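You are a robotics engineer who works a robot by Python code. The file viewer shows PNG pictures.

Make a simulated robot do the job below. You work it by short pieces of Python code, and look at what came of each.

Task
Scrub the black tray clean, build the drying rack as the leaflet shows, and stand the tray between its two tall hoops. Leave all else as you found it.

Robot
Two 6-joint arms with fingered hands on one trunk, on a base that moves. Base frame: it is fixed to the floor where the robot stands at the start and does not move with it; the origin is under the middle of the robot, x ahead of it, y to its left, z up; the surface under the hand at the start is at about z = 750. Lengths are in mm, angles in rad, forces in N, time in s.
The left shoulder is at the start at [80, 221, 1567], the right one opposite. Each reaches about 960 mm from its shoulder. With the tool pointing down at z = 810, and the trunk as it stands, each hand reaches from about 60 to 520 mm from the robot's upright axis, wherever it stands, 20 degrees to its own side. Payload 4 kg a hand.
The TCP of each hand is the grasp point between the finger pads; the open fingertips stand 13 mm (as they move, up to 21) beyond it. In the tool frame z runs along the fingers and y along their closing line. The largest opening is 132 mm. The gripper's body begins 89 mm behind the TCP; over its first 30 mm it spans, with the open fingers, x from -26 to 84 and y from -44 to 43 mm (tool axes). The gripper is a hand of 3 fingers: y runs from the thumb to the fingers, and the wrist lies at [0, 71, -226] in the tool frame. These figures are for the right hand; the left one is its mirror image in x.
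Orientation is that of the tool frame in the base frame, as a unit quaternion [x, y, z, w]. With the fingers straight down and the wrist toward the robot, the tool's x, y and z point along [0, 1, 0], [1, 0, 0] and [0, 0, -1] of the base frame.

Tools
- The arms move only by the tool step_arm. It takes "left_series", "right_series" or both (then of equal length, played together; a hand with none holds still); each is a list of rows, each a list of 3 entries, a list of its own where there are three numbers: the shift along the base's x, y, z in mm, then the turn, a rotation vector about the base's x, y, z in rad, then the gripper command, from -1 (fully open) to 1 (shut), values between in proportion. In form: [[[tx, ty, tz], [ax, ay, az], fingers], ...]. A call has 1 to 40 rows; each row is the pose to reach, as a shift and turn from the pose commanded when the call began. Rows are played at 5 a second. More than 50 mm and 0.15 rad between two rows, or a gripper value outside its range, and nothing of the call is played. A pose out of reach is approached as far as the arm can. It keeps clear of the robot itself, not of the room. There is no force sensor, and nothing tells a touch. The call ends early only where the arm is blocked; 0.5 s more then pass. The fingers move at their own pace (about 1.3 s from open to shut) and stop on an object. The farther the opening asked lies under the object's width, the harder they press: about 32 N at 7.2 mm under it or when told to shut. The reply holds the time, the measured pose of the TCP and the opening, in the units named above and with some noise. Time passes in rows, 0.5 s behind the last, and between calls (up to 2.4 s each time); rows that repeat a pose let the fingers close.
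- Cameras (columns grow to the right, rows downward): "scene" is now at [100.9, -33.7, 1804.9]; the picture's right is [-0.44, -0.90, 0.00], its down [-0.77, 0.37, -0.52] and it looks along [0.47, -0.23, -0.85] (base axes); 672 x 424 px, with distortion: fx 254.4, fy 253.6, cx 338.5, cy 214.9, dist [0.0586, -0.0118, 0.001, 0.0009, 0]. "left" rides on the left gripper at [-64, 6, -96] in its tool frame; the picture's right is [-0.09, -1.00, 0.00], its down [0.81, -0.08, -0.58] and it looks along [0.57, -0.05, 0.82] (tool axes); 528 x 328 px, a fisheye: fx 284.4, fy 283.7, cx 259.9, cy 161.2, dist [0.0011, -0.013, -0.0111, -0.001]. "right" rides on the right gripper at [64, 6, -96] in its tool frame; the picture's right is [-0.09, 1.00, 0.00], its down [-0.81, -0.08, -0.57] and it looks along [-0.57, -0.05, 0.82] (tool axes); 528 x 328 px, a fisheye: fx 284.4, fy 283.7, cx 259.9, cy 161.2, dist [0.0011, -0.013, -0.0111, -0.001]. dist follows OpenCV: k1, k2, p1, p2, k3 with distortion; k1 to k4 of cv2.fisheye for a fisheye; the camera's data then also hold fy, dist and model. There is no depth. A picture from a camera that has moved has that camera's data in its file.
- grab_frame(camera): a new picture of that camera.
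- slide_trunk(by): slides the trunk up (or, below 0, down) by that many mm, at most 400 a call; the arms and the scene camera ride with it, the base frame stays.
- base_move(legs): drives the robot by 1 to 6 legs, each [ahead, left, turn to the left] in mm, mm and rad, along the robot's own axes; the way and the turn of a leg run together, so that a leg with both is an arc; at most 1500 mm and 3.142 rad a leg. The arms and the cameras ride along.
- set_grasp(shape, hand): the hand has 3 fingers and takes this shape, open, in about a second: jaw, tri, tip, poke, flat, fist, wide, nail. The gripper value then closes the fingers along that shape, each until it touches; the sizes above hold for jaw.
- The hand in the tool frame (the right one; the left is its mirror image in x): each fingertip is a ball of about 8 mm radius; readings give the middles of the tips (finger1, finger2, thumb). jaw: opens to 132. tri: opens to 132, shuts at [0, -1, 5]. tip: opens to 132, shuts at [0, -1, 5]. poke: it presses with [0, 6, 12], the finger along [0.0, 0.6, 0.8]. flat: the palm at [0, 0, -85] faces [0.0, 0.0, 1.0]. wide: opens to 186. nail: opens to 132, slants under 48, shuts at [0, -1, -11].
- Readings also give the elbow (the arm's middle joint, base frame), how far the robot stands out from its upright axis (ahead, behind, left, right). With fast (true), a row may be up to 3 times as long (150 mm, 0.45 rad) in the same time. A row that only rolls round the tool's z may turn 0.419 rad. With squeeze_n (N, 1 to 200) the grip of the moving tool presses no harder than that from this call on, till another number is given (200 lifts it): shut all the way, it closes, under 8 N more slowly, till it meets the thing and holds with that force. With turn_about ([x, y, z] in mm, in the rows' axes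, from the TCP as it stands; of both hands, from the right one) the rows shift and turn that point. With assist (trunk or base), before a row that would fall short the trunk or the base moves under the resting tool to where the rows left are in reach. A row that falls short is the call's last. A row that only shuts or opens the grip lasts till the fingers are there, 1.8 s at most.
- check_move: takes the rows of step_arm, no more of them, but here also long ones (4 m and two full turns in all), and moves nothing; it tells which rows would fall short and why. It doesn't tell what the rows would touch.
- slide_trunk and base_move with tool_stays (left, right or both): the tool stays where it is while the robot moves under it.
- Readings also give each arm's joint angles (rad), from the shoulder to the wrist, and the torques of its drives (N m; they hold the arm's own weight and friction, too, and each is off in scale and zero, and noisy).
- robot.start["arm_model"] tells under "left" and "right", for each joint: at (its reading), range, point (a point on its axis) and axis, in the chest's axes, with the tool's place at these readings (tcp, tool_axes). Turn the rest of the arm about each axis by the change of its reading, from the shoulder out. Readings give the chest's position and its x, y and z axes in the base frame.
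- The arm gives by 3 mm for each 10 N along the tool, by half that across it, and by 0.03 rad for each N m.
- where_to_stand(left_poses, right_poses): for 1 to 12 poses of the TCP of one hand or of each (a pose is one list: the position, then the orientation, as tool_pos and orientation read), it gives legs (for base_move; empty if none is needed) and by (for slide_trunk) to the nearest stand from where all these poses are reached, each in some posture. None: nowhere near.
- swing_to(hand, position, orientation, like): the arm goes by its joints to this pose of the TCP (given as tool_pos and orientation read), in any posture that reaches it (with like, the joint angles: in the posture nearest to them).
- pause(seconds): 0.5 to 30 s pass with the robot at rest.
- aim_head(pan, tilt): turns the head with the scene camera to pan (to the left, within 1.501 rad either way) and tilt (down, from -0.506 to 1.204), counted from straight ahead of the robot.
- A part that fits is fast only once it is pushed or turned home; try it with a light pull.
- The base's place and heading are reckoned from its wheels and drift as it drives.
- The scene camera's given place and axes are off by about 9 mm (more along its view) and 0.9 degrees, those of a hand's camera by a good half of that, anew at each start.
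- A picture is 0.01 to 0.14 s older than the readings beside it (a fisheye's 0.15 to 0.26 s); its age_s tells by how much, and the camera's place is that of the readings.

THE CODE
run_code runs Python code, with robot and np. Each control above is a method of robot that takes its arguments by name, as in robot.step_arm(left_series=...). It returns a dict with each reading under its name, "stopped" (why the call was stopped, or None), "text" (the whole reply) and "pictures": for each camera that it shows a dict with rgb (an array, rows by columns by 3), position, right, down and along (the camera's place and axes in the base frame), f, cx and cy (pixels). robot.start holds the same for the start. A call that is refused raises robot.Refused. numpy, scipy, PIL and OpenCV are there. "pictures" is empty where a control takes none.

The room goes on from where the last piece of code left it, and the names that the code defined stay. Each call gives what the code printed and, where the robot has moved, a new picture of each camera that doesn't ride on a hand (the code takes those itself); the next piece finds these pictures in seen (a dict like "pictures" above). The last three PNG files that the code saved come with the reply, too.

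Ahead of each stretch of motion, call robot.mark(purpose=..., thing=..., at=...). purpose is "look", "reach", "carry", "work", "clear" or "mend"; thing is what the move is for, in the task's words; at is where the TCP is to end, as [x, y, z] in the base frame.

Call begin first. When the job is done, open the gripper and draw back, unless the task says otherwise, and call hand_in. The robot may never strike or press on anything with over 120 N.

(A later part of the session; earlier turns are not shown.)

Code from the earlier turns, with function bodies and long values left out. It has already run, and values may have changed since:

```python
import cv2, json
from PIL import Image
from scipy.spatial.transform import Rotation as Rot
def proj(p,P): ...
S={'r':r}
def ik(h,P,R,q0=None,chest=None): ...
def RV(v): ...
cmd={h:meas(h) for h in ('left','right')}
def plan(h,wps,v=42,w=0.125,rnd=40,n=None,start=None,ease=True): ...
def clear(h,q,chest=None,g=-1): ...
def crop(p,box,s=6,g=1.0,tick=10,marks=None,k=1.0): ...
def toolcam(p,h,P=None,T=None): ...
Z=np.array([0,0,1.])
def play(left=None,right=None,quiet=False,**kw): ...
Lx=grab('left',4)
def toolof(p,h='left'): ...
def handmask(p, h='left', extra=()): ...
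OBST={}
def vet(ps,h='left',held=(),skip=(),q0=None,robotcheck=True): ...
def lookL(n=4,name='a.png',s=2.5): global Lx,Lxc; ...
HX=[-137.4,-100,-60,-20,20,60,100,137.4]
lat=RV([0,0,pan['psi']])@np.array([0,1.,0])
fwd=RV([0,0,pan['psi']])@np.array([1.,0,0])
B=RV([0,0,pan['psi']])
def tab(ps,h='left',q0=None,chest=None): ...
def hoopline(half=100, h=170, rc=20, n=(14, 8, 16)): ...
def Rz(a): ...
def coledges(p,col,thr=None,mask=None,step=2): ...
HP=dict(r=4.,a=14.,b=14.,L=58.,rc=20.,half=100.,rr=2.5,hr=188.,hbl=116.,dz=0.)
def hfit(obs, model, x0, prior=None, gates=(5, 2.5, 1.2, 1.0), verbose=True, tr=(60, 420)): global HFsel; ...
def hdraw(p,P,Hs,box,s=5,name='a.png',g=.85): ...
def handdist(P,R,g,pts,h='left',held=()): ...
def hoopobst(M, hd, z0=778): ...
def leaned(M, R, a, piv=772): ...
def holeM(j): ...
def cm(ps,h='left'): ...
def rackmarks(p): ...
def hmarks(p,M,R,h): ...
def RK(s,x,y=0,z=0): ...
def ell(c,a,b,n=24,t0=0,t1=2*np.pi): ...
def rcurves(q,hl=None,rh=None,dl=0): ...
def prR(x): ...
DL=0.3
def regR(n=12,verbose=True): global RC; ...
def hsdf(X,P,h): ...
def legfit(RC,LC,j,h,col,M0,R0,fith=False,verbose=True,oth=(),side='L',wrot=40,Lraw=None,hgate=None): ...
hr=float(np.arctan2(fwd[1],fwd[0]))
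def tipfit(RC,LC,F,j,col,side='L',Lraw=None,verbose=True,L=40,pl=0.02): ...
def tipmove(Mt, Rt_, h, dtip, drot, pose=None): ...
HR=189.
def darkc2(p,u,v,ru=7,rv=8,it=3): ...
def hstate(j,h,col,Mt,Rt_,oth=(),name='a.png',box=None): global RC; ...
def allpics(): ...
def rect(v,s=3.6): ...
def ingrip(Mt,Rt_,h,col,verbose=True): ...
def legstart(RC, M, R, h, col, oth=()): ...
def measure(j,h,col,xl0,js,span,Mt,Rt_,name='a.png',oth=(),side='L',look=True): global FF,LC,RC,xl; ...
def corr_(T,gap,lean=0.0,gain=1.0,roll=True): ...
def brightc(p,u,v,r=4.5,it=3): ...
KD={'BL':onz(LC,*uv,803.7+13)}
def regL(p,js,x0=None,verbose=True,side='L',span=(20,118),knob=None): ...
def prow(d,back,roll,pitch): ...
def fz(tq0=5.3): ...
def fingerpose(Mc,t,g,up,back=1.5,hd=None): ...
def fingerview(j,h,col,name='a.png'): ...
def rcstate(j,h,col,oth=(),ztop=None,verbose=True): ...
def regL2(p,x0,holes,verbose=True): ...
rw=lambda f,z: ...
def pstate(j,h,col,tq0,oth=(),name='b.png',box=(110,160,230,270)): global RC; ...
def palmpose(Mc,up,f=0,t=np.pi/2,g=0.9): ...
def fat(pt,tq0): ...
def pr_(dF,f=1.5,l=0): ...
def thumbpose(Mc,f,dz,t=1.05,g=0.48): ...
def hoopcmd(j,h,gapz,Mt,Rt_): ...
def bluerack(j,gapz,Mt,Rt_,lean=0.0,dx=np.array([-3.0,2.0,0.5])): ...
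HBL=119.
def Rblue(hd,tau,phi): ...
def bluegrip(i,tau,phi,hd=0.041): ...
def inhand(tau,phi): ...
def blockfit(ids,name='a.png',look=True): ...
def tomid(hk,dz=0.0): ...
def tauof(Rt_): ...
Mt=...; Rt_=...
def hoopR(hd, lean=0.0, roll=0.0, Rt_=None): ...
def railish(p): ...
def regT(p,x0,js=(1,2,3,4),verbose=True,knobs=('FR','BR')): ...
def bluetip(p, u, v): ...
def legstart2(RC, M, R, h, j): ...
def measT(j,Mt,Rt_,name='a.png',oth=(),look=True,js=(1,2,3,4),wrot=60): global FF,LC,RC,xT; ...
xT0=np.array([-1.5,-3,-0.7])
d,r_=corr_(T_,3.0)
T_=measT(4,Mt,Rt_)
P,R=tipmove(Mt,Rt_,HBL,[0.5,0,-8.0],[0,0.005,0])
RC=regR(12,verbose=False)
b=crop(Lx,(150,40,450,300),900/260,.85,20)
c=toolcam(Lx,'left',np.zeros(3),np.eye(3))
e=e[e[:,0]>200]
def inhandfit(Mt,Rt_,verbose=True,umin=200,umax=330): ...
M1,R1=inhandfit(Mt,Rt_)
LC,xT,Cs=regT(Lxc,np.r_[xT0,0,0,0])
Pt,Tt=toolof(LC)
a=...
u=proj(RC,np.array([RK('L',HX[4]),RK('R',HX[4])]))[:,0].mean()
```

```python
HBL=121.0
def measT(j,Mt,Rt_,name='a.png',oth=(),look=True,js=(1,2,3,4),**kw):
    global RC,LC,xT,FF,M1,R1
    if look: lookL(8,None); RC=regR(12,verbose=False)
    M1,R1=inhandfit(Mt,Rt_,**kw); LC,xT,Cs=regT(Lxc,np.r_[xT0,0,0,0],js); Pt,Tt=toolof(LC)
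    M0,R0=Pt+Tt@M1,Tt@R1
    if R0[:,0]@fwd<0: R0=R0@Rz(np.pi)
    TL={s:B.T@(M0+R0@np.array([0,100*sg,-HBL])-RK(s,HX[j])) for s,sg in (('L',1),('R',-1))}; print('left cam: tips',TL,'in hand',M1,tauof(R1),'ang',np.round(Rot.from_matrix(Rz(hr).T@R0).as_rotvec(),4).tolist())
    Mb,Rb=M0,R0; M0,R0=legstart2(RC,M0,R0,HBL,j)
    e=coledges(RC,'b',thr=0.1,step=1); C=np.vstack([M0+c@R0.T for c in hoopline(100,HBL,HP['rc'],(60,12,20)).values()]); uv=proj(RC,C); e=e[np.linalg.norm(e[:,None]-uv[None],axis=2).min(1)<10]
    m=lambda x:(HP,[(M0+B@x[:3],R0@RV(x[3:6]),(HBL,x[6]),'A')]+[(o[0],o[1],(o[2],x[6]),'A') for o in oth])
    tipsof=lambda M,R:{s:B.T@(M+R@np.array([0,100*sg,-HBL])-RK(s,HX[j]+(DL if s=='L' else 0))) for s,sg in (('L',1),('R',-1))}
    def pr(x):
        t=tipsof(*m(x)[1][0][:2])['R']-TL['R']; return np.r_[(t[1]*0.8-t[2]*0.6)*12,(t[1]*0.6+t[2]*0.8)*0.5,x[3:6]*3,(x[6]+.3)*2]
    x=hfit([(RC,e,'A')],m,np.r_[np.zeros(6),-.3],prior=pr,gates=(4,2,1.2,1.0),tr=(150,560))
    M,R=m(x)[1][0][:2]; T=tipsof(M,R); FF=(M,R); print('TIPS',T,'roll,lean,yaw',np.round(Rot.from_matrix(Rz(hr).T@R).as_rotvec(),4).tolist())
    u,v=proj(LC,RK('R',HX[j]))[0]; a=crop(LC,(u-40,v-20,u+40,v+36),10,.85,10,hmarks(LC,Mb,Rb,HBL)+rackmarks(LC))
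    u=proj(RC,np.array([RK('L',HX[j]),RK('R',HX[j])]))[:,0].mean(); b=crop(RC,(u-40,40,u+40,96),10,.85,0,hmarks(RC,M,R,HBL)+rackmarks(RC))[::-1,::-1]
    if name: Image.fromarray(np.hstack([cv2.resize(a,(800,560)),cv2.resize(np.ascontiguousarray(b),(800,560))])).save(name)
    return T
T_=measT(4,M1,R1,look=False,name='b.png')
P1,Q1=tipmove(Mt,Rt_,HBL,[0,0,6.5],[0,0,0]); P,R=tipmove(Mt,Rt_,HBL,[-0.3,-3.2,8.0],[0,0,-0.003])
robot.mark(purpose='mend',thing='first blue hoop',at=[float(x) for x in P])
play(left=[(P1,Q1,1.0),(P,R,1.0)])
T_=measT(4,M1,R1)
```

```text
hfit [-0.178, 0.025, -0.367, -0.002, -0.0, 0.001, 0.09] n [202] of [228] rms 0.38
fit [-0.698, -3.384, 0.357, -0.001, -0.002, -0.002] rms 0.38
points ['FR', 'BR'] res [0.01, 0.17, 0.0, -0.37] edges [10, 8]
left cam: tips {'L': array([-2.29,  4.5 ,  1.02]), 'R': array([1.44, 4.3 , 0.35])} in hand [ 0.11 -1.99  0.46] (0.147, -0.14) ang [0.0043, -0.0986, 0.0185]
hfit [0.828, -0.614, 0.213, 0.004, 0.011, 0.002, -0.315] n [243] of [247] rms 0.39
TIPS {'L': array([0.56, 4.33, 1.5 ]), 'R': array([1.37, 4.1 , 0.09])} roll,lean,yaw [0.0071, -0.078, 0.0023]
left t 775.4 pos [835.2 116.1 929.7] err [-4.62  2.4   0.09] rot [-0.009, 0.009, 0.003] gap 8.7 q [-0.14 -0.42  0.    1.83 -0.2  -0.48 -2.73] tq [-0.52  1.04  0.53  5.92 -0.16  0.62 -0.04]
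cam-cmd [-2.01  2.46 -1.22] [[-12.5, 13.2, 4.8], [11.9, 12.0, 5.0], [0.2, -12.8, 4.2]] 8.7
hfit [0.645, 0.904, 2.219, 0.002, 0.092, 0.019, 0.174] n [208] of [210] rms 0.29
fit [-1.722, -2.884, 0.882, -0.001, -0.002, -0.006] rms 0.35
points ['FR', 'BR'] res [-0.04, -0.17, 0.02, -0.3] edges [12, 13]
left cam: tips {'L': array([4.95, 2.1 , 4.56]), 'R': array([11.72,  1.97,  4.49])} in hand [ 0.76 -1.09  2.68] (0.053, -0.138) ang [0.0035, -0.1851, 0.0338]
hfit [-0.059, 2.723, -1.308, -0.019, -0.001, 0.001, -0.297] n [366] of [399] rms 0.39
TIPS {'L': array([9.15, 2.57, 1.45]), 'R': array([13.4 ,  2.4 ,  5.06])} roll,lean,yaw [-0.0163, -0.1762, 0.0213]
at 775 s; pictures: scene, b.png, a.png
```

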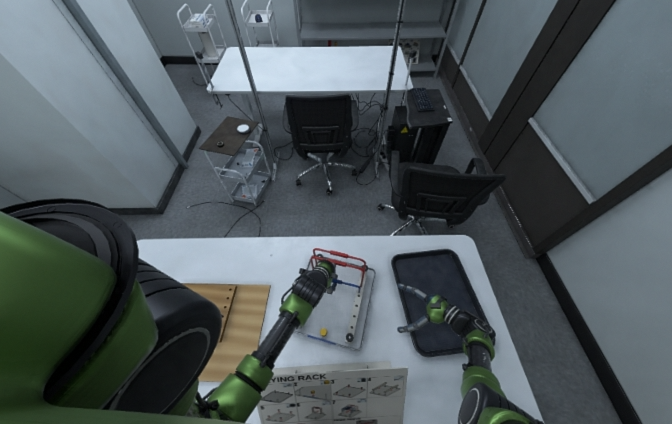

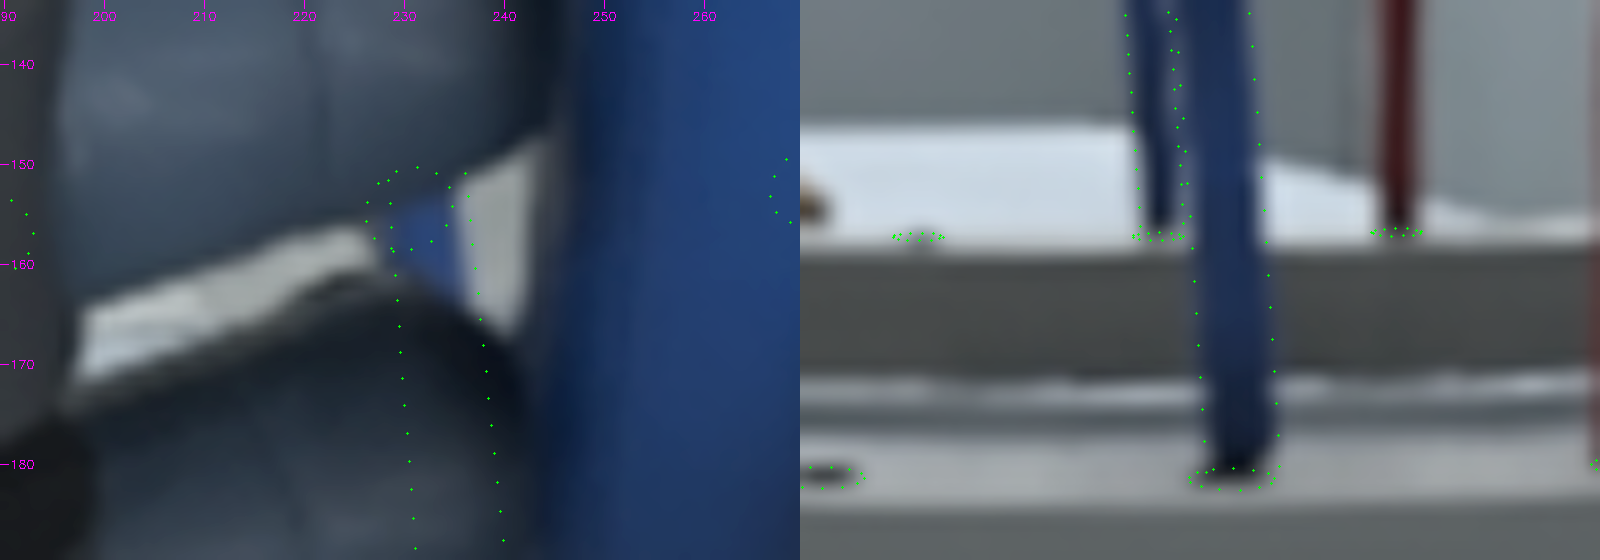

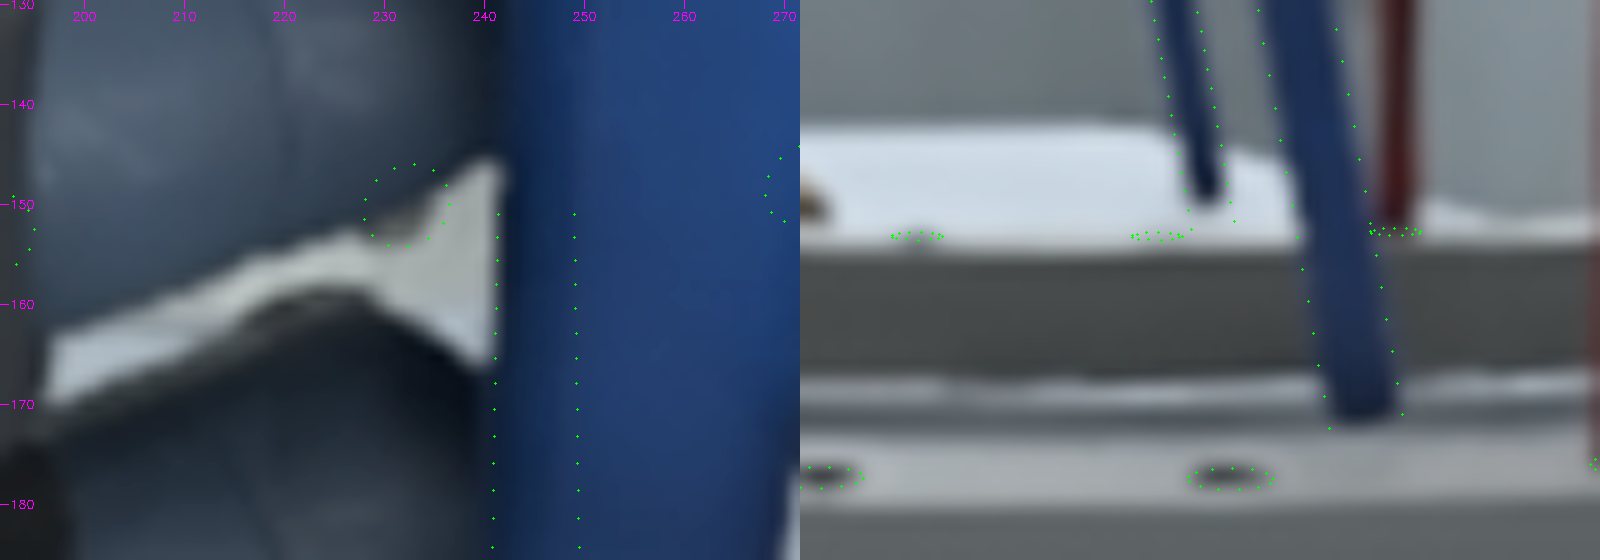

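```python
Mt,Rt_=M1.copy(),R1.copy()
P,R=tipmove(Mt,Rt_,HBL,[-11.2,-2.1,-1.0],[0,0.062,-0.021])
play(left=plan('left',[(P,R)],v=4,w=0.025))
T_=measT(4,Mt,Rt_)
Image.fromarray(np.ascontiguousarray(crop(RC,(130,20,330,220),5,.85,0)[::-1,::-1])).save('b.png')
```

```text
left t 776.7 pos [831.6 115.5 930.6] err [-4.29  2.73  0.71] rot [-0.01, 0.002, 0.003] gap 8.7 q [-0.13 -0.4   0.    1.84 -0.12 -0.56 -2.82] tq [-0.54  1.94  0.58  5.9  -0.16  0.61 -0.01]
cam-cmd [-2.53  2.58  0.12] [[-12.5, 13.2, 4.8], [11.9, 12.0, 5.0], [0.2, -12.8, 4.2]] 8.7
hfit [0.286, -0.003, 0.965, 0.007, 0.001, -0.001, 0.225] n [209] of [211] rms 0.3
fit [-1.047, -3.729, -0.775, -0.001, -0.005, -0.006] rms 0.37
points ['FR', 'BR'] res [-0.0, -0.03, 0.01, -0.61] edges [9, 18, 8]
left cam: tips {'L': array([-2.35, -1.89,  1.86]), 'R': array([-0.5 , -2.11,  3.  ])} in hand [ 1.05 -1.09  3.64] (0.052, -0.131) ang [-0.0051, -0.1296, 0.0096]
hfit [-0.412, 0.607, 1.471, 0.002, 0.006, 0.005, -0.29] n [238] of [244] rms 0.5
TIPS {'L': array([ 1.56, -0.97,  3.43]), 'R': array([ 1.14, -1.21,  4.2 ])} roll,lean,yaw [-0.0041, -0.124, -0.0034]
at 777 s; pictures: scene, a.png, b.png
```

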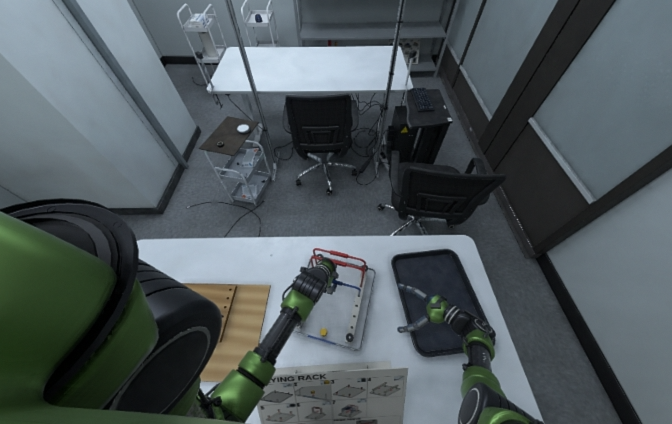

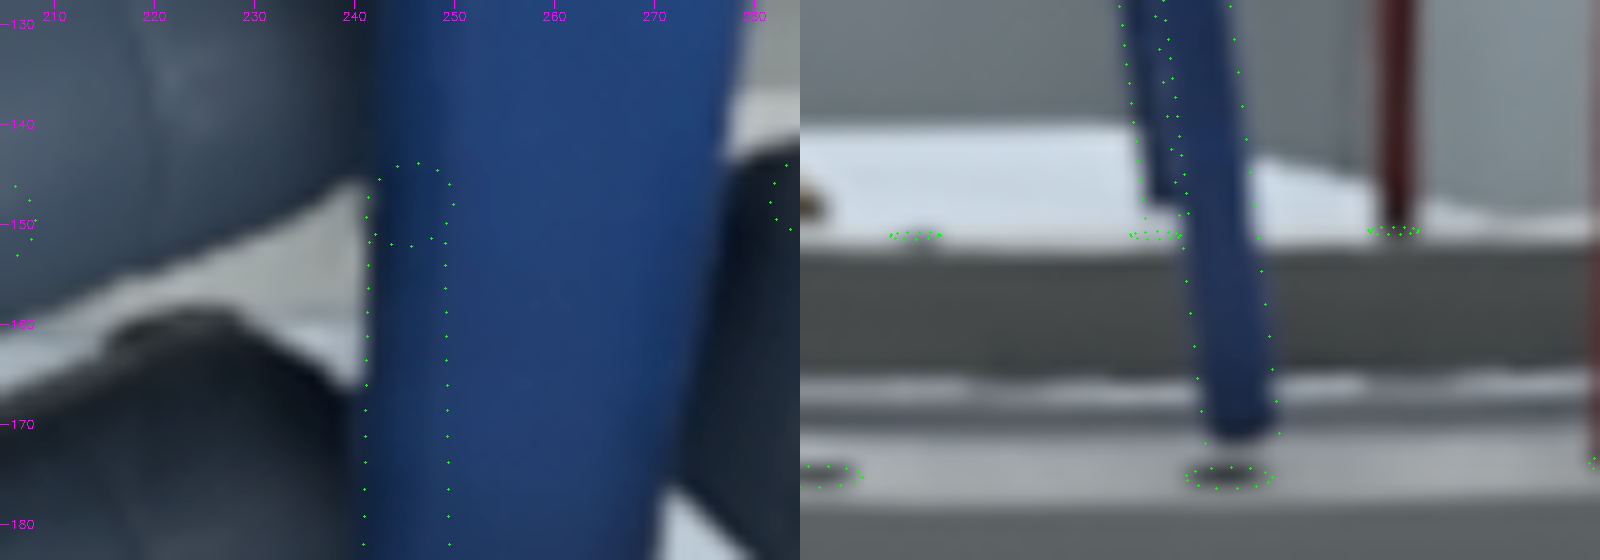

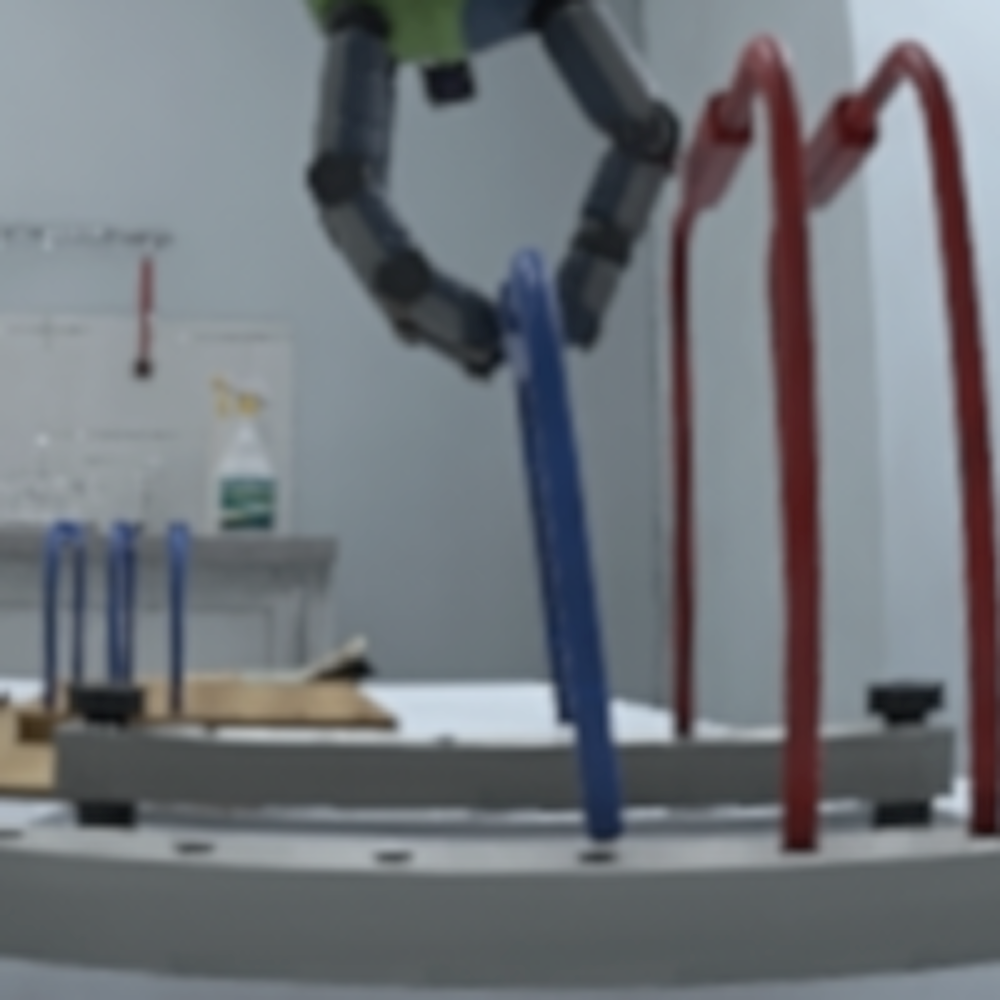

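```python
def seepress(j,name='a.png',oth=()):
    global RC
    lookL(6,None); RC=regR(12,verbose=False)
    u=proj(RC,np.array([RK('L',HX[j]),RK('R',HX[j])]))[:,0].mean()
    a=np.ascontiguousarray(crop(RC,(u-45,35,u+45,215),5,.85,0)[::-1,::-1]); b=np.ascontiguousarray(crop(RC,(u-28,38,u+28,88),18,.8,0)[::-1,::-1])
    hh=min(a.shape[0],b.shape[0]); Image.fromarray(np.hstack([a[:hh],b[:hh]])).save(name); print('F',round(fz(5.6),1))
rows=[tipmove(Mt,Rt_,HBL,d,[0.002,0.004,0.002])+(1.0,) for d in ([-1.4,0.6,-1.0],[-1.5,0.6,-2.5],[-1.4,0.6,-4.8],[-1.2,0.6,-7.0])]
robot.mark(purpose='work',thing='first blue hoop',at=[float(x) for x in rows[-1][0]])
play(left=rows); seepress(4)
```

```text
left t 778.0 pos [832.3 115.1 923. ] err [-2.96  1.88  0.04] rot [-0.004, 0.005, -0.0] gap 8.7 q [-0.13 -0.39  0.    1.81 -0.13 -0.55 -2.81] tq [ 0.23  1.38  0.61  5.55  0.    0.75 -0.07]
cam-cmd [-0.83  2.12 -0.55] [[-12.5, 13.2, 4.8], [11.9, 12.0, 5.0], [0.2, -12.8, 4.2]] 8.7
F 0.1
at 778 s; pictures: scene, a.png
```

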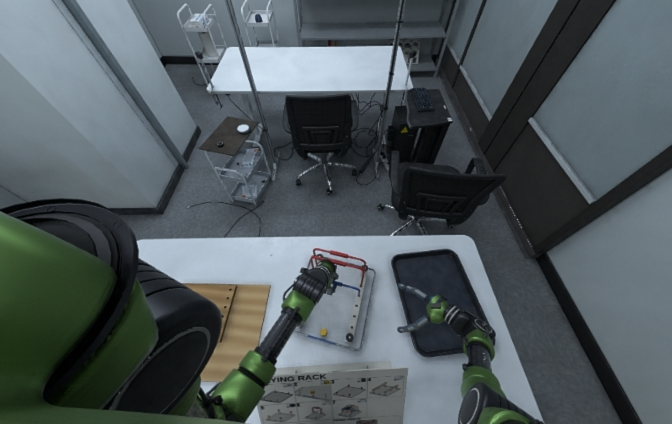

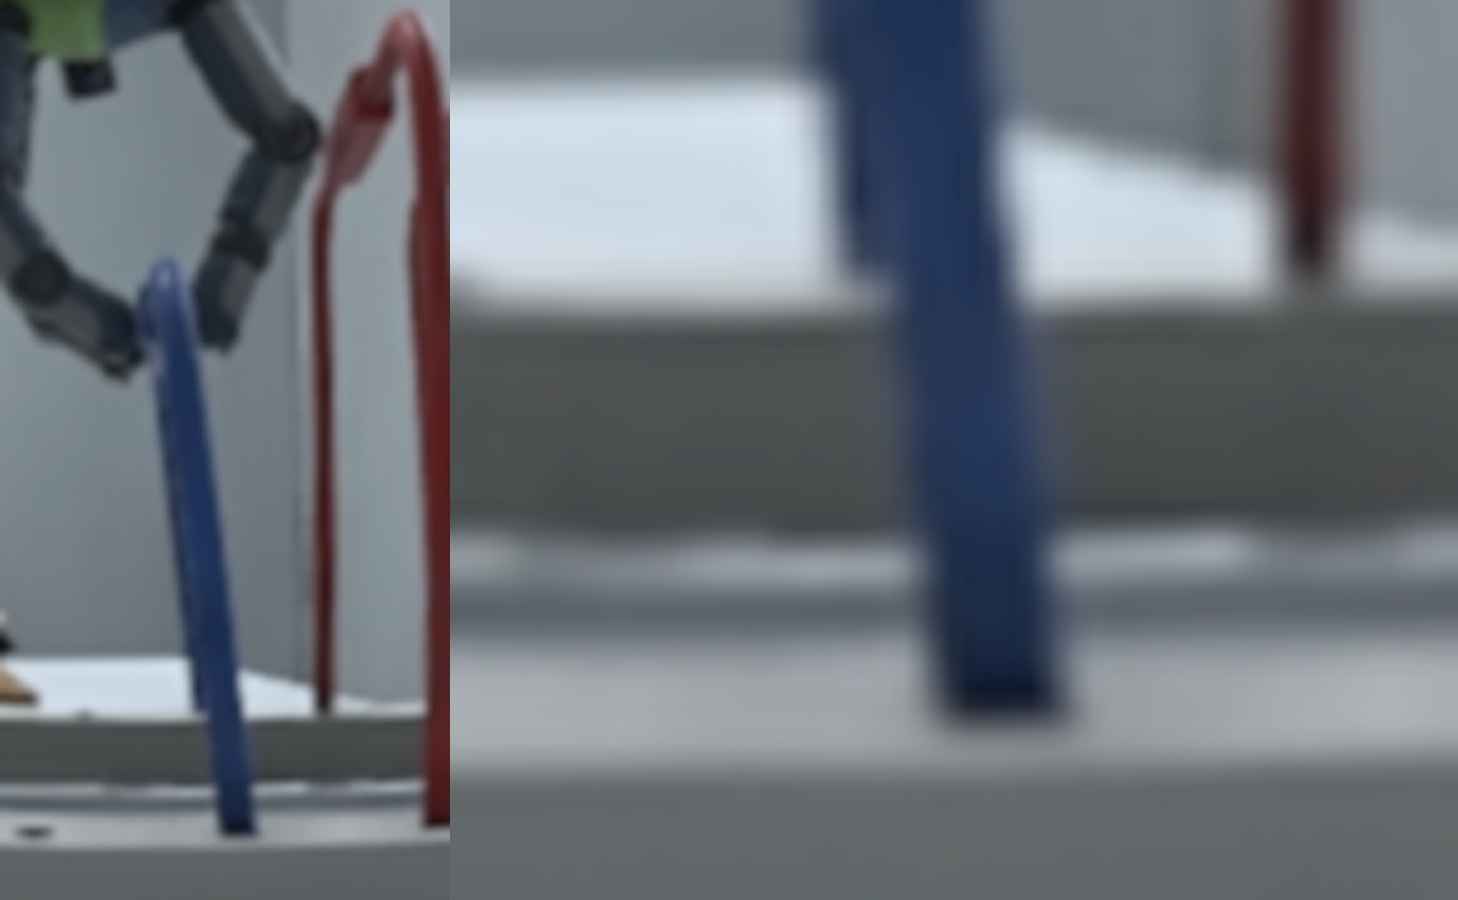

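```python
P0,R0=cmd['left'][0].copy(),cmd['left'][1].copy()
def pinchmove(P0,R0,d,rot):
    c=P0+R0@np.array([0,0,4.0]); Q=RV(B@np.array(rot,float)); return c+B@np.array(d,float)+Q@(P0-c),Q@R0
rows=[pinchmove(P0,R0,[f,0,-dz],[0,t,0])+(1.0,) for f,dz,t in ((2.2,2.2,-0.02),(5.4,4.6,-0.05),(8.2,7.5,-0.08),(10,11.5,-0.09),(11.0,15.0,-0.09),(11.2,17.5,-0.09))]
print(cm(rows))
play(left=rows); seepress(4); M_,R_=rcstate(4,HBL,'b')
```

```text
every row is in reach
left t 779.9 pos [842.1 113.6 907.2] err [-3.81  2.46  1.82] rot [-0.008, 0.006, 0.001] gap 8.6 q [-0.14 -0.39  0.    1.73 -0.21 -0.38 -2.73] tq [-0.74  1.41  0.63  4.66 -0.12  0.69 -0.01]
cam-cmd [-1.47  1.87  0.93] [[-12.3, 11.6, 5.0], [11.9, 12.0, 5.0], [-0.2, -13.7, 4.9]] 8.6
F 2.1
RC: bar z 905.09 depth 19.61 top fwd,lat [-2.52  0.  ] roll,lean,yaw [0.0, -0.0248, -0.0051]
at 780 s; pictures: scene, a.png
```

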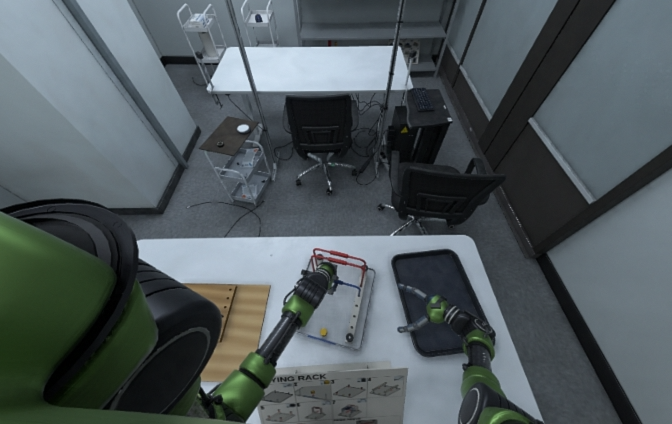

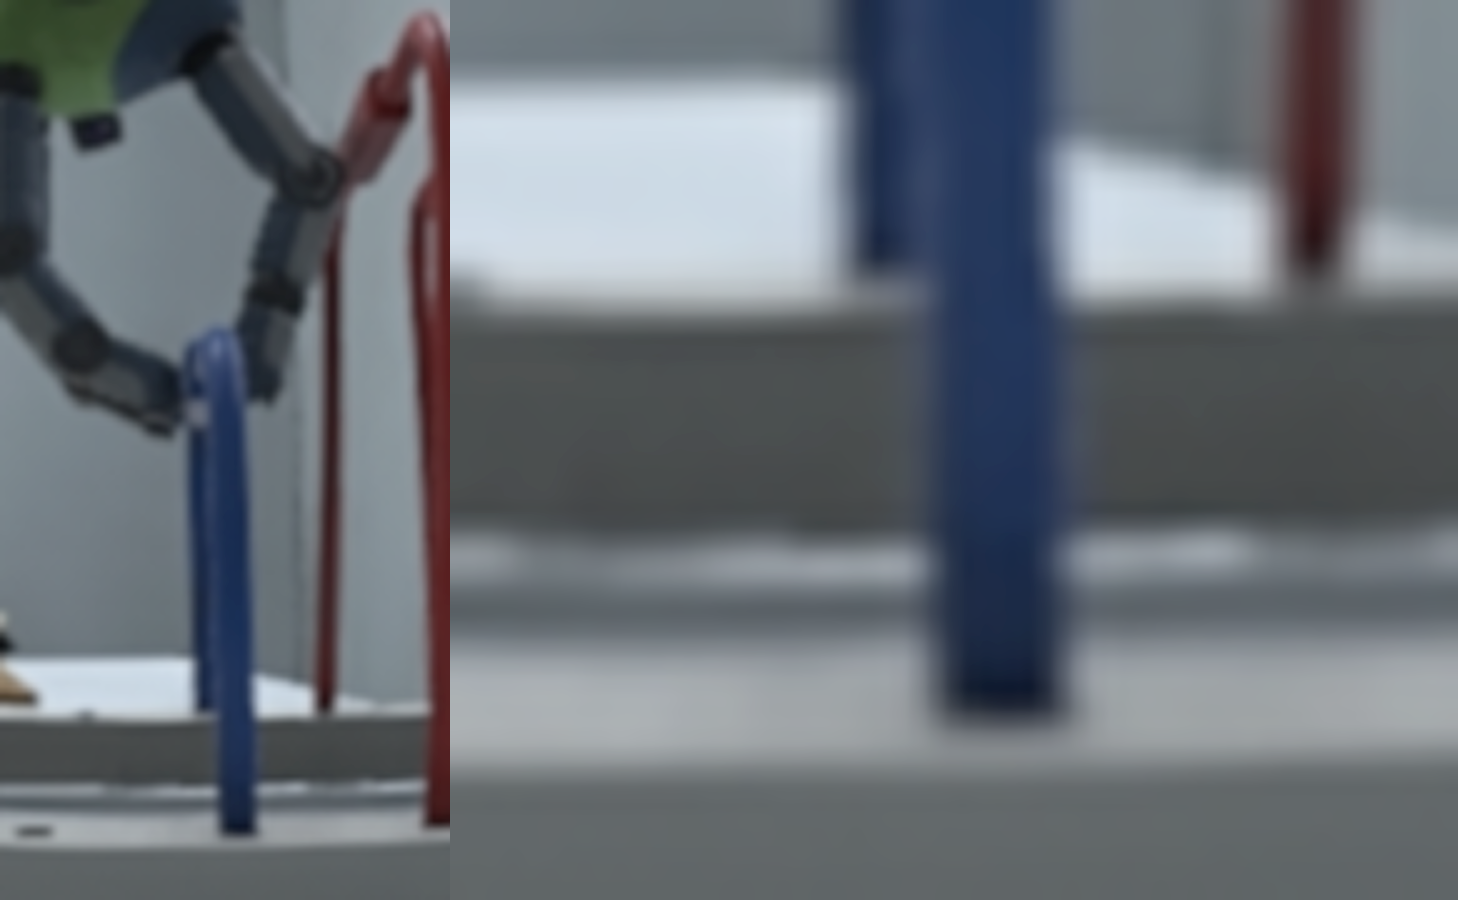

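```python
P,R=pinchmove(*cmd['left'],[-0.6,0,-3.0],[0,-0.01,0])
play(left=[(P,R,1.0)]); seepress(4); M_,R_=rcstate(4,HBL,'b'); rcstate(5,HR,'r')
for i in (2,1,0):
  for tau in (0.0,0.1,0.2):
    for dz in (0,30):
        Pg,Rg=bluegrip(i,tau,0.1); q,e=ik('left',Pg+[5.5,-0.6,0.7+dz],Rg,[1.07,0.44,0,0.81,-0.71,-1.93,-0.72]); print(i,tau,dz,q,round(e,1),end=' | ')
    print([round(handdist(Pg,Rg,g,OBST['hoop%d'%(i-1)])-4,1) for g in (0.74,0.93)] if i else '',round(clear('left',q,None,.7)['leaf']))
```

```text
left t 780.5 pos [843.6 112.7 905.1] err [-1.68  1.44  2.73] rot [-0.006, 0.006, 0.003] gap 9.1 q [-0.14 -0.39  0.    1.72 -0.24 -0.37 -2.71] tq [-0.55 -0.32  0.54  3.31  0.13  0.13 -0.04]
cam-cmd [-1.66  1.17  3.61] [[-11.9, 12.4, 4.0], [12.2, 11.4, 3.9], [-0.2, -13.7, 4.9]] 9.1
F 5.0
RC: bar z 905.08 depth 19.62 top fwd,lat [-0.89 -0.01] roll,lean,yaw [0.0, -0.0094, -0.0034]
RC: bar z 974.13 depth 18.57 top fwd,lat [6.2 0. ] roll,lean,yaw [-0.0, 0.0335, -0.0027]
2 0.0 0 [ 1.2   0.23  0.    1.11 -0.59 -1.73 -0.84] 0.0 | 2 0.0 30 [ 1.2   0.21  0.    1.24 -0.6  -1.82 -0.89] 0.0 | [np.float64(-1.7), np.float64(3.3)] 155
2 0.1 0 [ 1.16  0.29  0.    1.   -0.64 -1.78 -0.79] 0.0 | 2 0.1 30 [ 1.16  0.26  0.    1.14 -0.66 -1.87 -0.86] 0.0 | [np.float64(0.3), np.float64(5.3)] 168
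2 0.2 0 [ 1.13  0.37  0.    0.85 -0.69 -1.82 -0.74] 0.0 | 2 0.2 30 [ 1.13  0.32  0.    1.02 -0.71 -1.91 -0.82] 0.0 | [np.float64(2.0), np.float64(7.0)] 184
1 0.0 0 [ 1.26  0.17  0.    1.2  -0.61 -1.72 -0.9 ] 0.0 | 1 0.0 30 [ 1.26  0.14  0.    1.32 -0.63 -1.8  -0.96] 0.0 | [np.float64(-1.7), np.float64(3.3)] 142
1 0.1 0 [ 1.22  0.22  0.    1.1  -0.67 -1.77 -0.86] 0.0 | 1 0.1 30 [ 1.22  0.19  0.    1.23 -0.69 -1.85 -0.92] 0.0 | [np.float64(0.3), np.float64(5.3)] 152
1 0.2 0 [ 1.19  0.28  0.    0.98 -0.73 -1.81 -0.81] 0.0 | 1 0.2 30 [ 1.19  0.24  0.    1.13 -0.75 -1.9  -0.88] 0.0 | [np.float64(2.0), np.float64(7.0)] 164
0 0.0 0 [ 1.33  0.11  0.    1.27 -0.64 -1.69 -0.97] 0.0 | 0 0.0 30 [ 1.33  0.09  0.    1.39 -0.65 -1.76 -1.02] 0.0 |  130
0 0.1 0 [ 1.29  0.16  0.    1.19 -0.7  -1.74 -0.92] 0.0 | 0 0.1 30 [ 1.29  0.13  0.    1.31 -0.72 -1.82 -0.99] 0.0 |  138
0 0.2 0 [ 1.25  0.21  0.    1.08 -0.76 -1.8  -0.87] 0.0 | 0 0.2 30 [ 1.25  0.18  0.    1.22 -0.78 -1.87 -0.95] 0.0 |  147
at 781 s; pictures: scene, a.png
```

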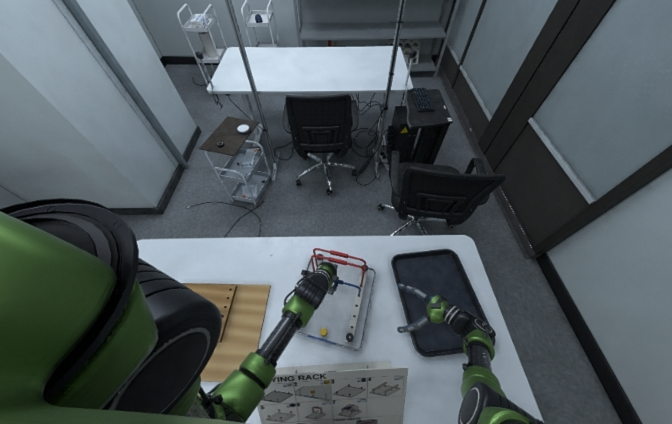

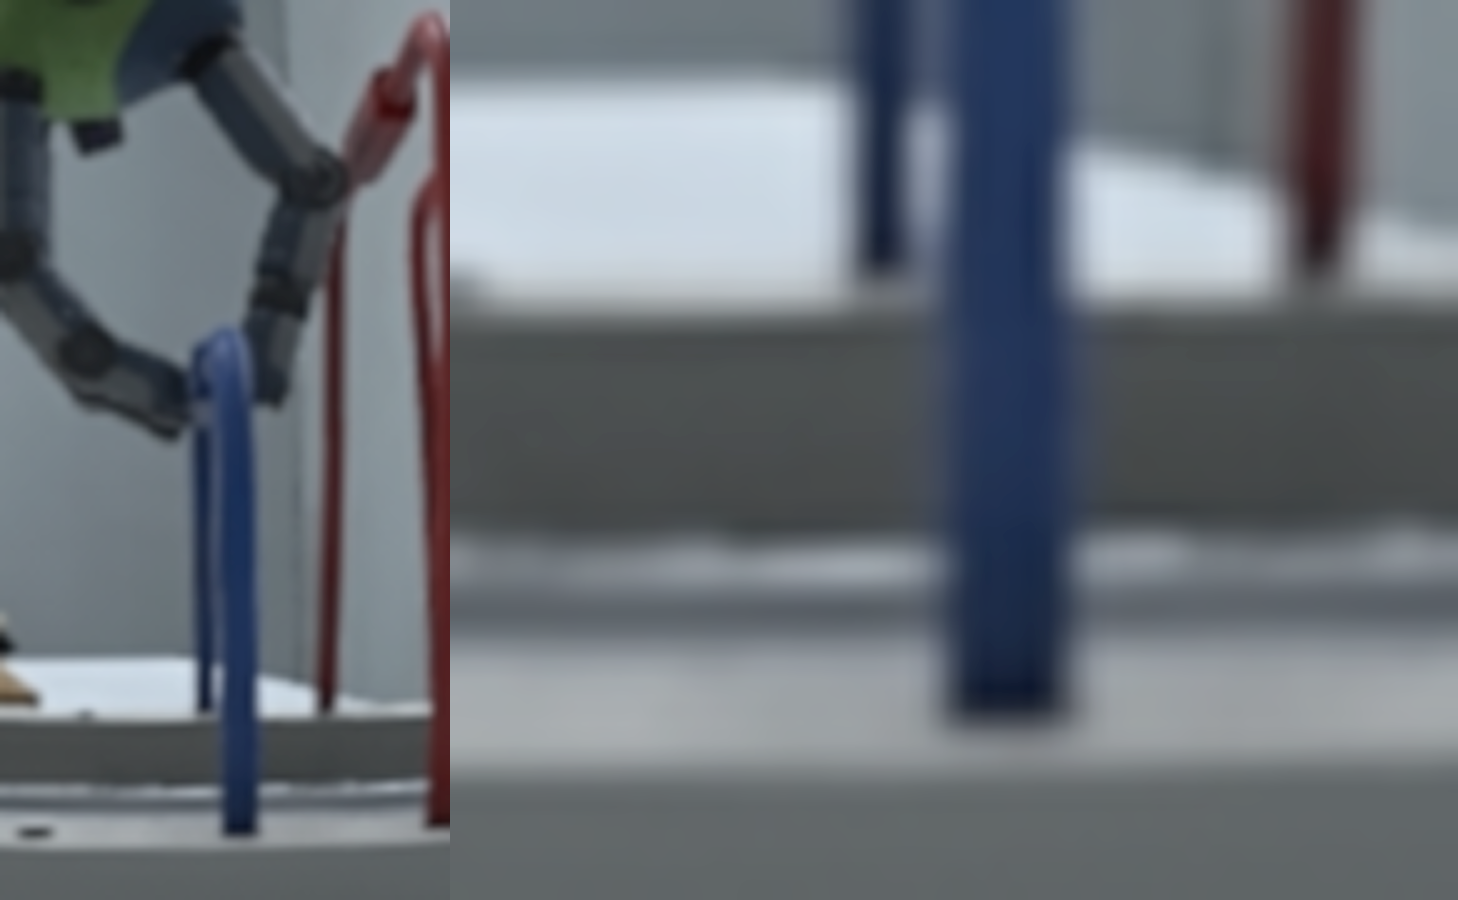

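```python
def seat(j,h,lean=0.0): 
    M,R=leaned(holeM(j)+Z*(h-19.3),Rz(hr),lean,795); return M+hoopobst(np.r_[0,0,M[2]],0,806).dot(np.eye(3)).__sub__(np.r_[0,0,M[2]])@R.T
OBST['rack4']=seat(4,HBL,-0.01); OBST['rack5']=seat(5,HR,0.033)
P0,R0=cmd['left'][0].copy(),cmd['left'][1].copy(); e0=np.array([-1.7,1.4,2.7])
print('now',handdist(P0+e0,R0,0.93,OBST['rack5'])-4, handdist(P0+e0,R0,0.93,OBST['rack4'])-4)
rel=[pinchmove(P0,R0,[f,0,dz],[0,t,0])+(g,) for f,dz,t,g in ((-0.5,2.5,-0.05,0.76),(-2.5,5,-0.14,0.76),(-4,13,-0.22,0.74),(-8,28,-0.25,0.72))]
for p in rel: print(np.round(p[0]),round(handdist(p[0]+[-3,1.5,0],p[1],p[2],OBST['rack5'])-4,1),round(handdist(p[0]+[-3,1.5,0],p[1],p[2],OBST['rack4'])-4,1))
Pg,Rg=bluegrip(2,0.2,0.1); Pg=Pg+[5.5,-0.6,0.7]; Rg=Rz(0.006)@Rg; Ppre=Pg+Z*20
RtE=inhand(0.11,0.11)[1]
wps=[(rel[-1][0]-fwd*14+lat*25+Z*14,RV(lat*0.08)@rel[-1][1],0.72),((818,265,945),hoopR(-2.75,0.0,0,RtE)),((835,345,945),hoopR(-2.1,0.0,0,RtE)),((830,430,945),hoopR(-1.5,0.0,0,RtE)),((790,520,940),hoopR(-0.8,0.05,0,RtE)),(Pg+[6,-12,42],Rz(-0.08)@Rg,0.74),(Ppre,Rg,0.74)]
ps=rel+plan('left',wps,v=44,w=0.14,rnd=40,start=rel[-1])
tab(ps); print(vet(ps,'left',skip=('rack5','rack4','hoop2'))); print([min(round(handdist(*p,OBST[k])-4,1) for p in ps[3:]) for k in ('rack4','rack5','hoop2')])
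```

```text
now 4.423197287503164 -8.782863635707443
[845. 111. 905.] 5.8 -6.0
[842. 112. 907.] 12.3 -9.0
[841. 112. 915.] 18.9 -2.3
[837. 113. 930.] 26.2 13.4
1 [845 111 905] 4.53 [-0.16 -0.4   1.7  -0.39 -0.3  -2.57] 84
2 [842 112 907] 4.53 [-0.19 -0.43  1.69 -0.78 -0.2  -2.18] 75
3 [841 112 915] 4.53 [-0.21 -0.46  1.69 -1.35 -0.18 -1.61] 67
4 [837 113 930] 4.53 [-0.22 -0.49  1.74 -1.43 -0.19 -1.54] 72
5 [830 134 940] 4.53 [-0.12 -0.52  1.82 -0.61 -0.16 -2.38] 86
6 [826 164 944] 4.65 [-0.02 -0.54  1.88 -0.35 -0.27 -2.61] 99
7 [824 190 944] -1.51 [ 0.04 -0.54  1.91 -0.34 -0.38 -2.58] 108
8 [822 216 945] -1.39 [ 0.11 -0.52  1.93 -0.34 -0.5  -2.56] 114
9 [820 241 945] -1.27 [ 0.18 -0.5   1.95 -0.34 -0.6  -2.53] 119
10 [821 263 945] -1.14 [ 0.24 -0.48  1.95 -0.39 -0.69 -2.45] 121
11 [823 283 945] -1.01 [ 0.27 -0.46  1.94 -0.46 -0.77 -2.34] 116
12 [826 301 945] -0.87 [ 0.3  -0.43  1.93 -0.54 -0.84 -2.21] 112
13 [829 319 945] -0.73 [ 0.32 -0.4   1.91 -0.61 -0.91 -2.09] 108
14 [832 336 945] -0.59 [ 0.35 -0.37  1.89 -0.66 -0.98 -1.99] 104
15 [833 355 945] -0.46 [ 0.38 -0.34  1.87 -0.7  -1.06 -1.9 ] 101
16 [833 373 945] -0.32 [ 0.41 -0.31  1.84 -0.74 -1.13 -1.82] 99
17 [832 393 945] -0.18 [ 0.46 -0.28  1.81 -0.76 -1.2  -1.74] 99
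18 [830 412 945] -0.04 [ 0.5  -0.24  1.78 -0.78 -1.27 -1.67] 99
19 [826 431 944] 0.1 [ 0.54 -0.21  1.75 -0.8  -1.34 -1.61] 101
20 [820 450 944] 0.24 [ 0.58 -0.17  1.72 -0.82 -1.41 -1.54] 103
21 [813 468 943] 0.37 [ 0.62 -0.14  1.68 -0.83 -1.48 -1.47] 107
22 [805 485 942] 0.51 [ 0.67 -0.1   1.64 -0.85 -1.55 -1.4 ] 111
23 [797 503 941] 0.65 [ 0.71 -0.06  1.59 -0.85 -1.61 -1.34] 117
24 [788 521 939] 0.79 [ 0.77 -0.02  1.54 -0.85 -1.67 -1.28] 121
25 [777 539 937] 0.93 [ 0.82  0.02  1.49 -0.84 -1.73 -1.21] 126
26 [765 557 935] 1.07 [ 0.88  0.07  1.42 -0.83 -1.78 -1.15] 132
27 [753 575 933] 1.2 [ 0.94  0.12  1.35 -0.82 -1.83 -1.08] 141
28 [741 592 931] 1.34 [ 1.    0.17  1.28 -0.79 -1.87 -1.01] 150
29 [730 610 927] 1.48 [ 1.06  0.23  1.18 -0.76 -1.91 -0.93] 162
30 [720 625 918] 1.59 [ 1.11  0.29  1.07 -0.73 -1.91 -0.85] 177
31 [717 632 905] 1.64 [ 1.13  0.34  0.96 -0.7  -1.88 -0.79] 188
left rows 31 worst err 0.0 max jump 0.84 end [ 1.13  0.34  0.    0.96 -0.7  -1.88 -0.79] min [-0.22 -0.54  0.    0.96 -1.43 -1.91 -2.61] max [ 1.13  0.34  0.    1.95 -0.34 -0.16 -0.79]
  leaf 67 arms 222 {'hoop1': (17, 30), 'rack6': (27, 0)} every row is in reach
True
[np.float64(12.3), np.float64(23.1), np.float64(10.4)]
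at 781 s; pictures: scene
```

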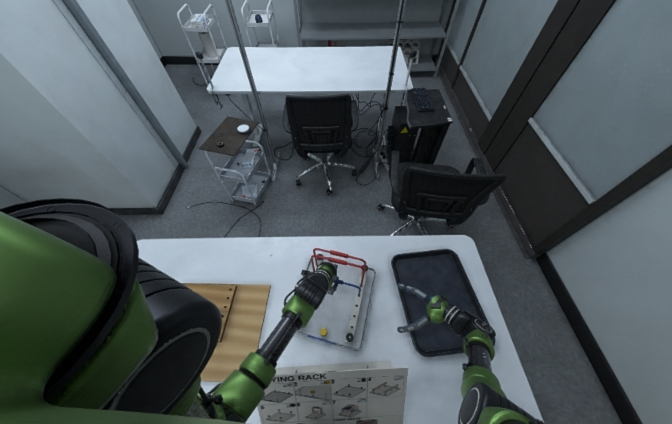

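```python
offT=(P0+R0@np.array([0.5,-1.5,1.0]))-M_; offT[2]=0; print('cmd-rack',offT,B.T@offT)
D=lambda p,k:round(handdist(p[0]-offT,p[1],p[2],OBST[k])-4,1)
print('now',D((P0+[0,0,2.7],R0,0.85),'rack5'),D((P0+[0,0,2.7],R0,0.85),'rack4'))
rel=[pinchmove(P0,R0,[f,l,dz],[0,t,0])+(g,) for f,l,dz,t,g in ((-1.0,0,3,-0.06,0.72),(-3,6,7,-0.11,0.72),(-5,22,15,-0.11,0.72),(-11,46,25,-0.07,0.72))]
for p in rel: print(np.round(p[0]),D(p,'rack5'),D(p,'rack4'))
wps=[((825,215,942),hoopR(-3.05,0.1,0,RtE)),((820,280,945),hoopR(-2.65,0.0,0,RtE)),((835,350,945),hoopR(-2.1,0.0,0,RtE)),((830,430,945),hoopR(-1.5,0.0,0,RtE)),((790,520,940),hoopR(-0.8,0.05,0,RtE)),(Pg+[6,-12,42],Rz(-0.08)@Rg,0.74),(Ppre,Rg,0.74)]
ps=rel+plan('left',wps,v=44,w=0.14,rnd=40,start=rel[-1])
tab(ps[:12]); print(len(ps),vet(ps,'left',skip=('rack5','rack4','hoop2'))); print([min(D(p,k) for p in ps[3:]) for k in ('rack4','rack5','hoop2')])
```

```text
cmd-rack [-2.94  2.32  0.  ] [-3.33  1.71  0.  ]
now -1.0 -1.9
[844. 111. 905.] -0.0 0.6
[843. 118. 909.] 3.7 -1.4
[844. 134. 917.] 6.0 1.2
[843. 159. 927.] 14.1 11.9
1 [844 111 905] 4.53 [-0.17 -0.4   1.7  -0.42 -0.29 -2.54] 83
2 [843 118 909] 4.53 [-0.15 -0.43  1.71 -0.51 -0.22 -2.46] 80
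3 [844 134 917] 4.53 [-0.07 -0.45  1.75 -0.18 -0.21 -2.82] 85
4 [843 159 927] 4.53 [-0.   -0.47  1.81 -0.03 -0.29 -2.99] 95
5 [839 172 931] 4.6 [ 0.05 -0.48  1.84 -0.02 -0.34 -2.99] 100
6 [831 196 937] -1.56 [ 0.11 -0.49  1.89 -0.11 -0.44 -2.87] 108
7 [826 220 941] -1.43 [ 0.15 -0.5   1.92 -0.22 -0.53 -2.72] 115
8 [823 242 943] -1.3 [ 0.2  -0.49  1.94 -0.3  -0.61 -2.6 ] 119
9 [822 264 944] -1.16 [ 0.24 -0.48  1.94 -0.37 -0.68 -2.49] 120
10 [823 284 945] -1.03 [ 0.28 -0.46  1.94 -0.44 -0.75 -2.37] 117
11 [825 303 945] -0.89 [ 0.31 -0.43  1.93 -0.52 -0.82 -2.25] 113
12 [829 321 945] -0.75 [ 0.34 -0.41  1.91 -0.59 -0.89 -2.12] 108
left rows 30 worst err 7.6 max jump 0.36 end [ 1.13  0.34  0.    0.96 -0.7  -1.88 -0.79] min [-0.17 -0.5   0.    0.96 -0.85 -1.91 -2.99] max [ 1.13  0.34  0.    1.94 -0.02 -0.21 -0.79]
  leaf 80 arms 222 {'hoop1': (17, 29), 'rack6': (28, 0)} left hand would fall short: row 4, 5 (row 4: joint 6 at its end (1 is at the shoulder); short by 20.0 mm and 0.035 rad; another posture of the arm reaches the last pose; with assist the robot looks for a place from which the rows 
30 False
[np.float64(11.9), np.float64(14.1), np.float64(9.4)]
at 781 s; pictures: scene
```

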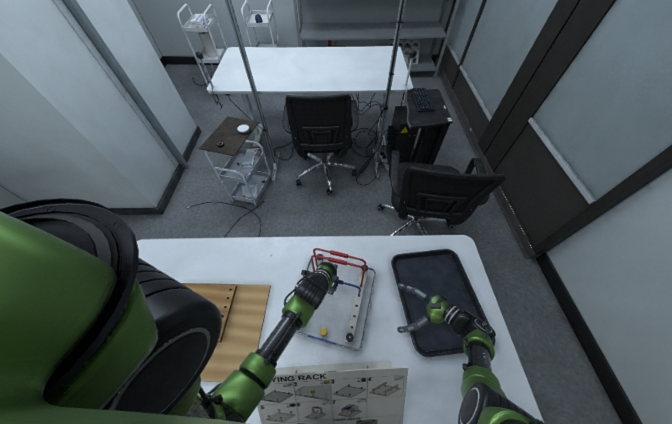

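```python
rel=[pinchmove(P0,R0,[f,l,dz],[ro,t,0])+(g,) for f,l,dz,ro,t,g in ((-1.0,0,3,0,-0.06,0.72),(-2,6,7,0.005,-0.11,0.72),(-4,22,15,0.05,-0.11,0.72),(-10,46,25,0.11,-0.07,0.72))]
for p in rel: print(np.round(p[0]),D(p,'rack5'),D(p,'rack4'))
wps=[((825,215,942),hoopR(-3.0,0.1,-0.06,RtE)),((820,280,945),hoopR(-2.62,0.0,0,RtE)),((835,350,945),hoopR(-2.1,0.0,0,RtE)),((830,430,945),hoopR(-1.5,0.0,0,RtE)),((790,520,940),hoopR(-0.8,0.05,0,RtE)),(Pg+[6,-12,42],Rz(-0.08)@Rg,0.74),(Ppre,Rg,0.74)]
ps=rel+plan('left',wps,v=44,w=0.14,rnd=40,start=rel[-1])
tab(ps[:9]); ok=vet(ps,'left',skip=('rack5','rack4','hoop2')); dd=[min(D(p,k) for p in ps[3:]) for k in ('rack4','rack5','hoop2')]; print(len(ps),ok,dd)
if ok and min(dd)>7:
    robot.mark(purpose='clear',thing='first blue hoop',at=[float(x) for x in rel[-1][0]]); play(left=ps[:4],quiet=True)
    robot.mark(purpose='reach',thing='second blue hoop',at=[float(x) for x in Pg]); play(left=ps[4:])
    hk=blockfit([2,1,0]); print(tomid(hk)); RC=regR(12); rcstate(4,HBL,'b'); rcstate(5,HR,'r'); rcstate(6,HR,'r')
    Image.fromarray(np.ascontiguousarray(crop(RC,(100,20,330,240),4,.85,0)[::-1,::-1])).save('b.png')
```

```text
[844. 111. 905.] -0.0 0.6
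[844. 118. 909.] 2.7 -0.5
[845. 134. 917.] 5.0 1.8
[844. 158. 927.] 13.3 12.2
1 [844 111 905] 4.53 [-0.17 -0.4   1.7  -0.42 -0.29 -2.54] 83
2 [844 118 909] 4.53 [-0.15 -0.42  1.71 -0.52 -0.23 -2.45] 80
3 [845 134 917] 4.51 [-0.12 -0.44  1.75 -0.45 -0.25 -2.58] 85
4 [844 158 927] 4.49 [-0.06 -0.46  1.81 -0.26 -0.32 -2.84] 96
5 [840 169 930] 4.57 [-0.04 -0.47  1.83 -0.34 -0.37 -2.73] 100
6 [833 190 936] 4.7 [-0.01 -0.48  1.88 -0.41 -0.48 -2.6 ] 107
7 [827 212 940] -1.45 [ 0.04 -0.49  1.91 -0.44 -0.57 -2.51] 113
8 [824 234 943] -1.31 [ 0.11 -0.48  1.93 -0.45 -0.64 -2.46] 118
9 [822 257 944] -1.17 [ 0.19 -0.48  1.94 -0.45 -0.7  -2.41] 119
left rows 30 worst err 0.0 max jump 0.26 end [ 1.13  0.34  0.    0.96 -0.7  -1.88 -0.79] min [-0.17 -0.49  0.    0.96 -0.85 -1.91 -2.84] max [ 1.13  0.34  0.    1.94 -0.26 -0.23 -0.79]
  leaf 80 arms 222 {'hoop1': (17, 29), 'rack6': (28, 0)} every row is in reach
30 True [np.float64(12.2), np.float64(13.3), np.float64(9.4)]
left t 788.3 pos [712.2 634.6 905.2] err [-4.47  2.27 -0.  ] rot [0.005, 0.001, -0.002] gap 16.6 q [ 1.15  0.32  0.    0.99 -0.71 -1.87 -0.8 ] tq [-0.6  10.06  0.63  4.75 -0.6  -0.42 -0.06]
cam-cmd [-2.98  3.38 -0.11] [[-12.6, 17.4, 4.9], [12.1, 17.0, 6.1], [0.1, -18.3, 4.0]] 16.6
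hfit [2.208, -0.234, 1.594, -0.008, 0.008, 0.008, 0.029, -0.001, -0.0, 0.001] n [593] of [693] rms 0.26
sleeve [712.99 635.05 881.19] in tool [-3.11  4.01 23.37]
  tip rel sleeve [ 16.67 -11.2   14.39]
  tip rel sleeve [16.1  13.47 16.06]
  tip rel sleeve [-18.17   0.63  23.51]
[  0.8   -0.99 -19.37]
fit [0.013, 0.094, 0.006, -0.0, 0.001, -0.001] rms 0.3
RC: bar z 904.29 depth 20.41 top fwd,lat [-3.18 -0.  ] roll,lean,yaw [0.0001, -0.0316, -0.0051]
RC: bar z 974.46 depth 18.24 top fwd,lat [ 6.36 -0.01] roll,lean,yaw [-0.0001, 0.0342, -0.0036]
RC: bar z 973.91 depth 18.79 top fwd,lat [-5.58 -0.01] roll,lean,yaw [0.0001, -0.0319, -0.0051]
at 788 s; pictures: scene, a.png, b.png
```

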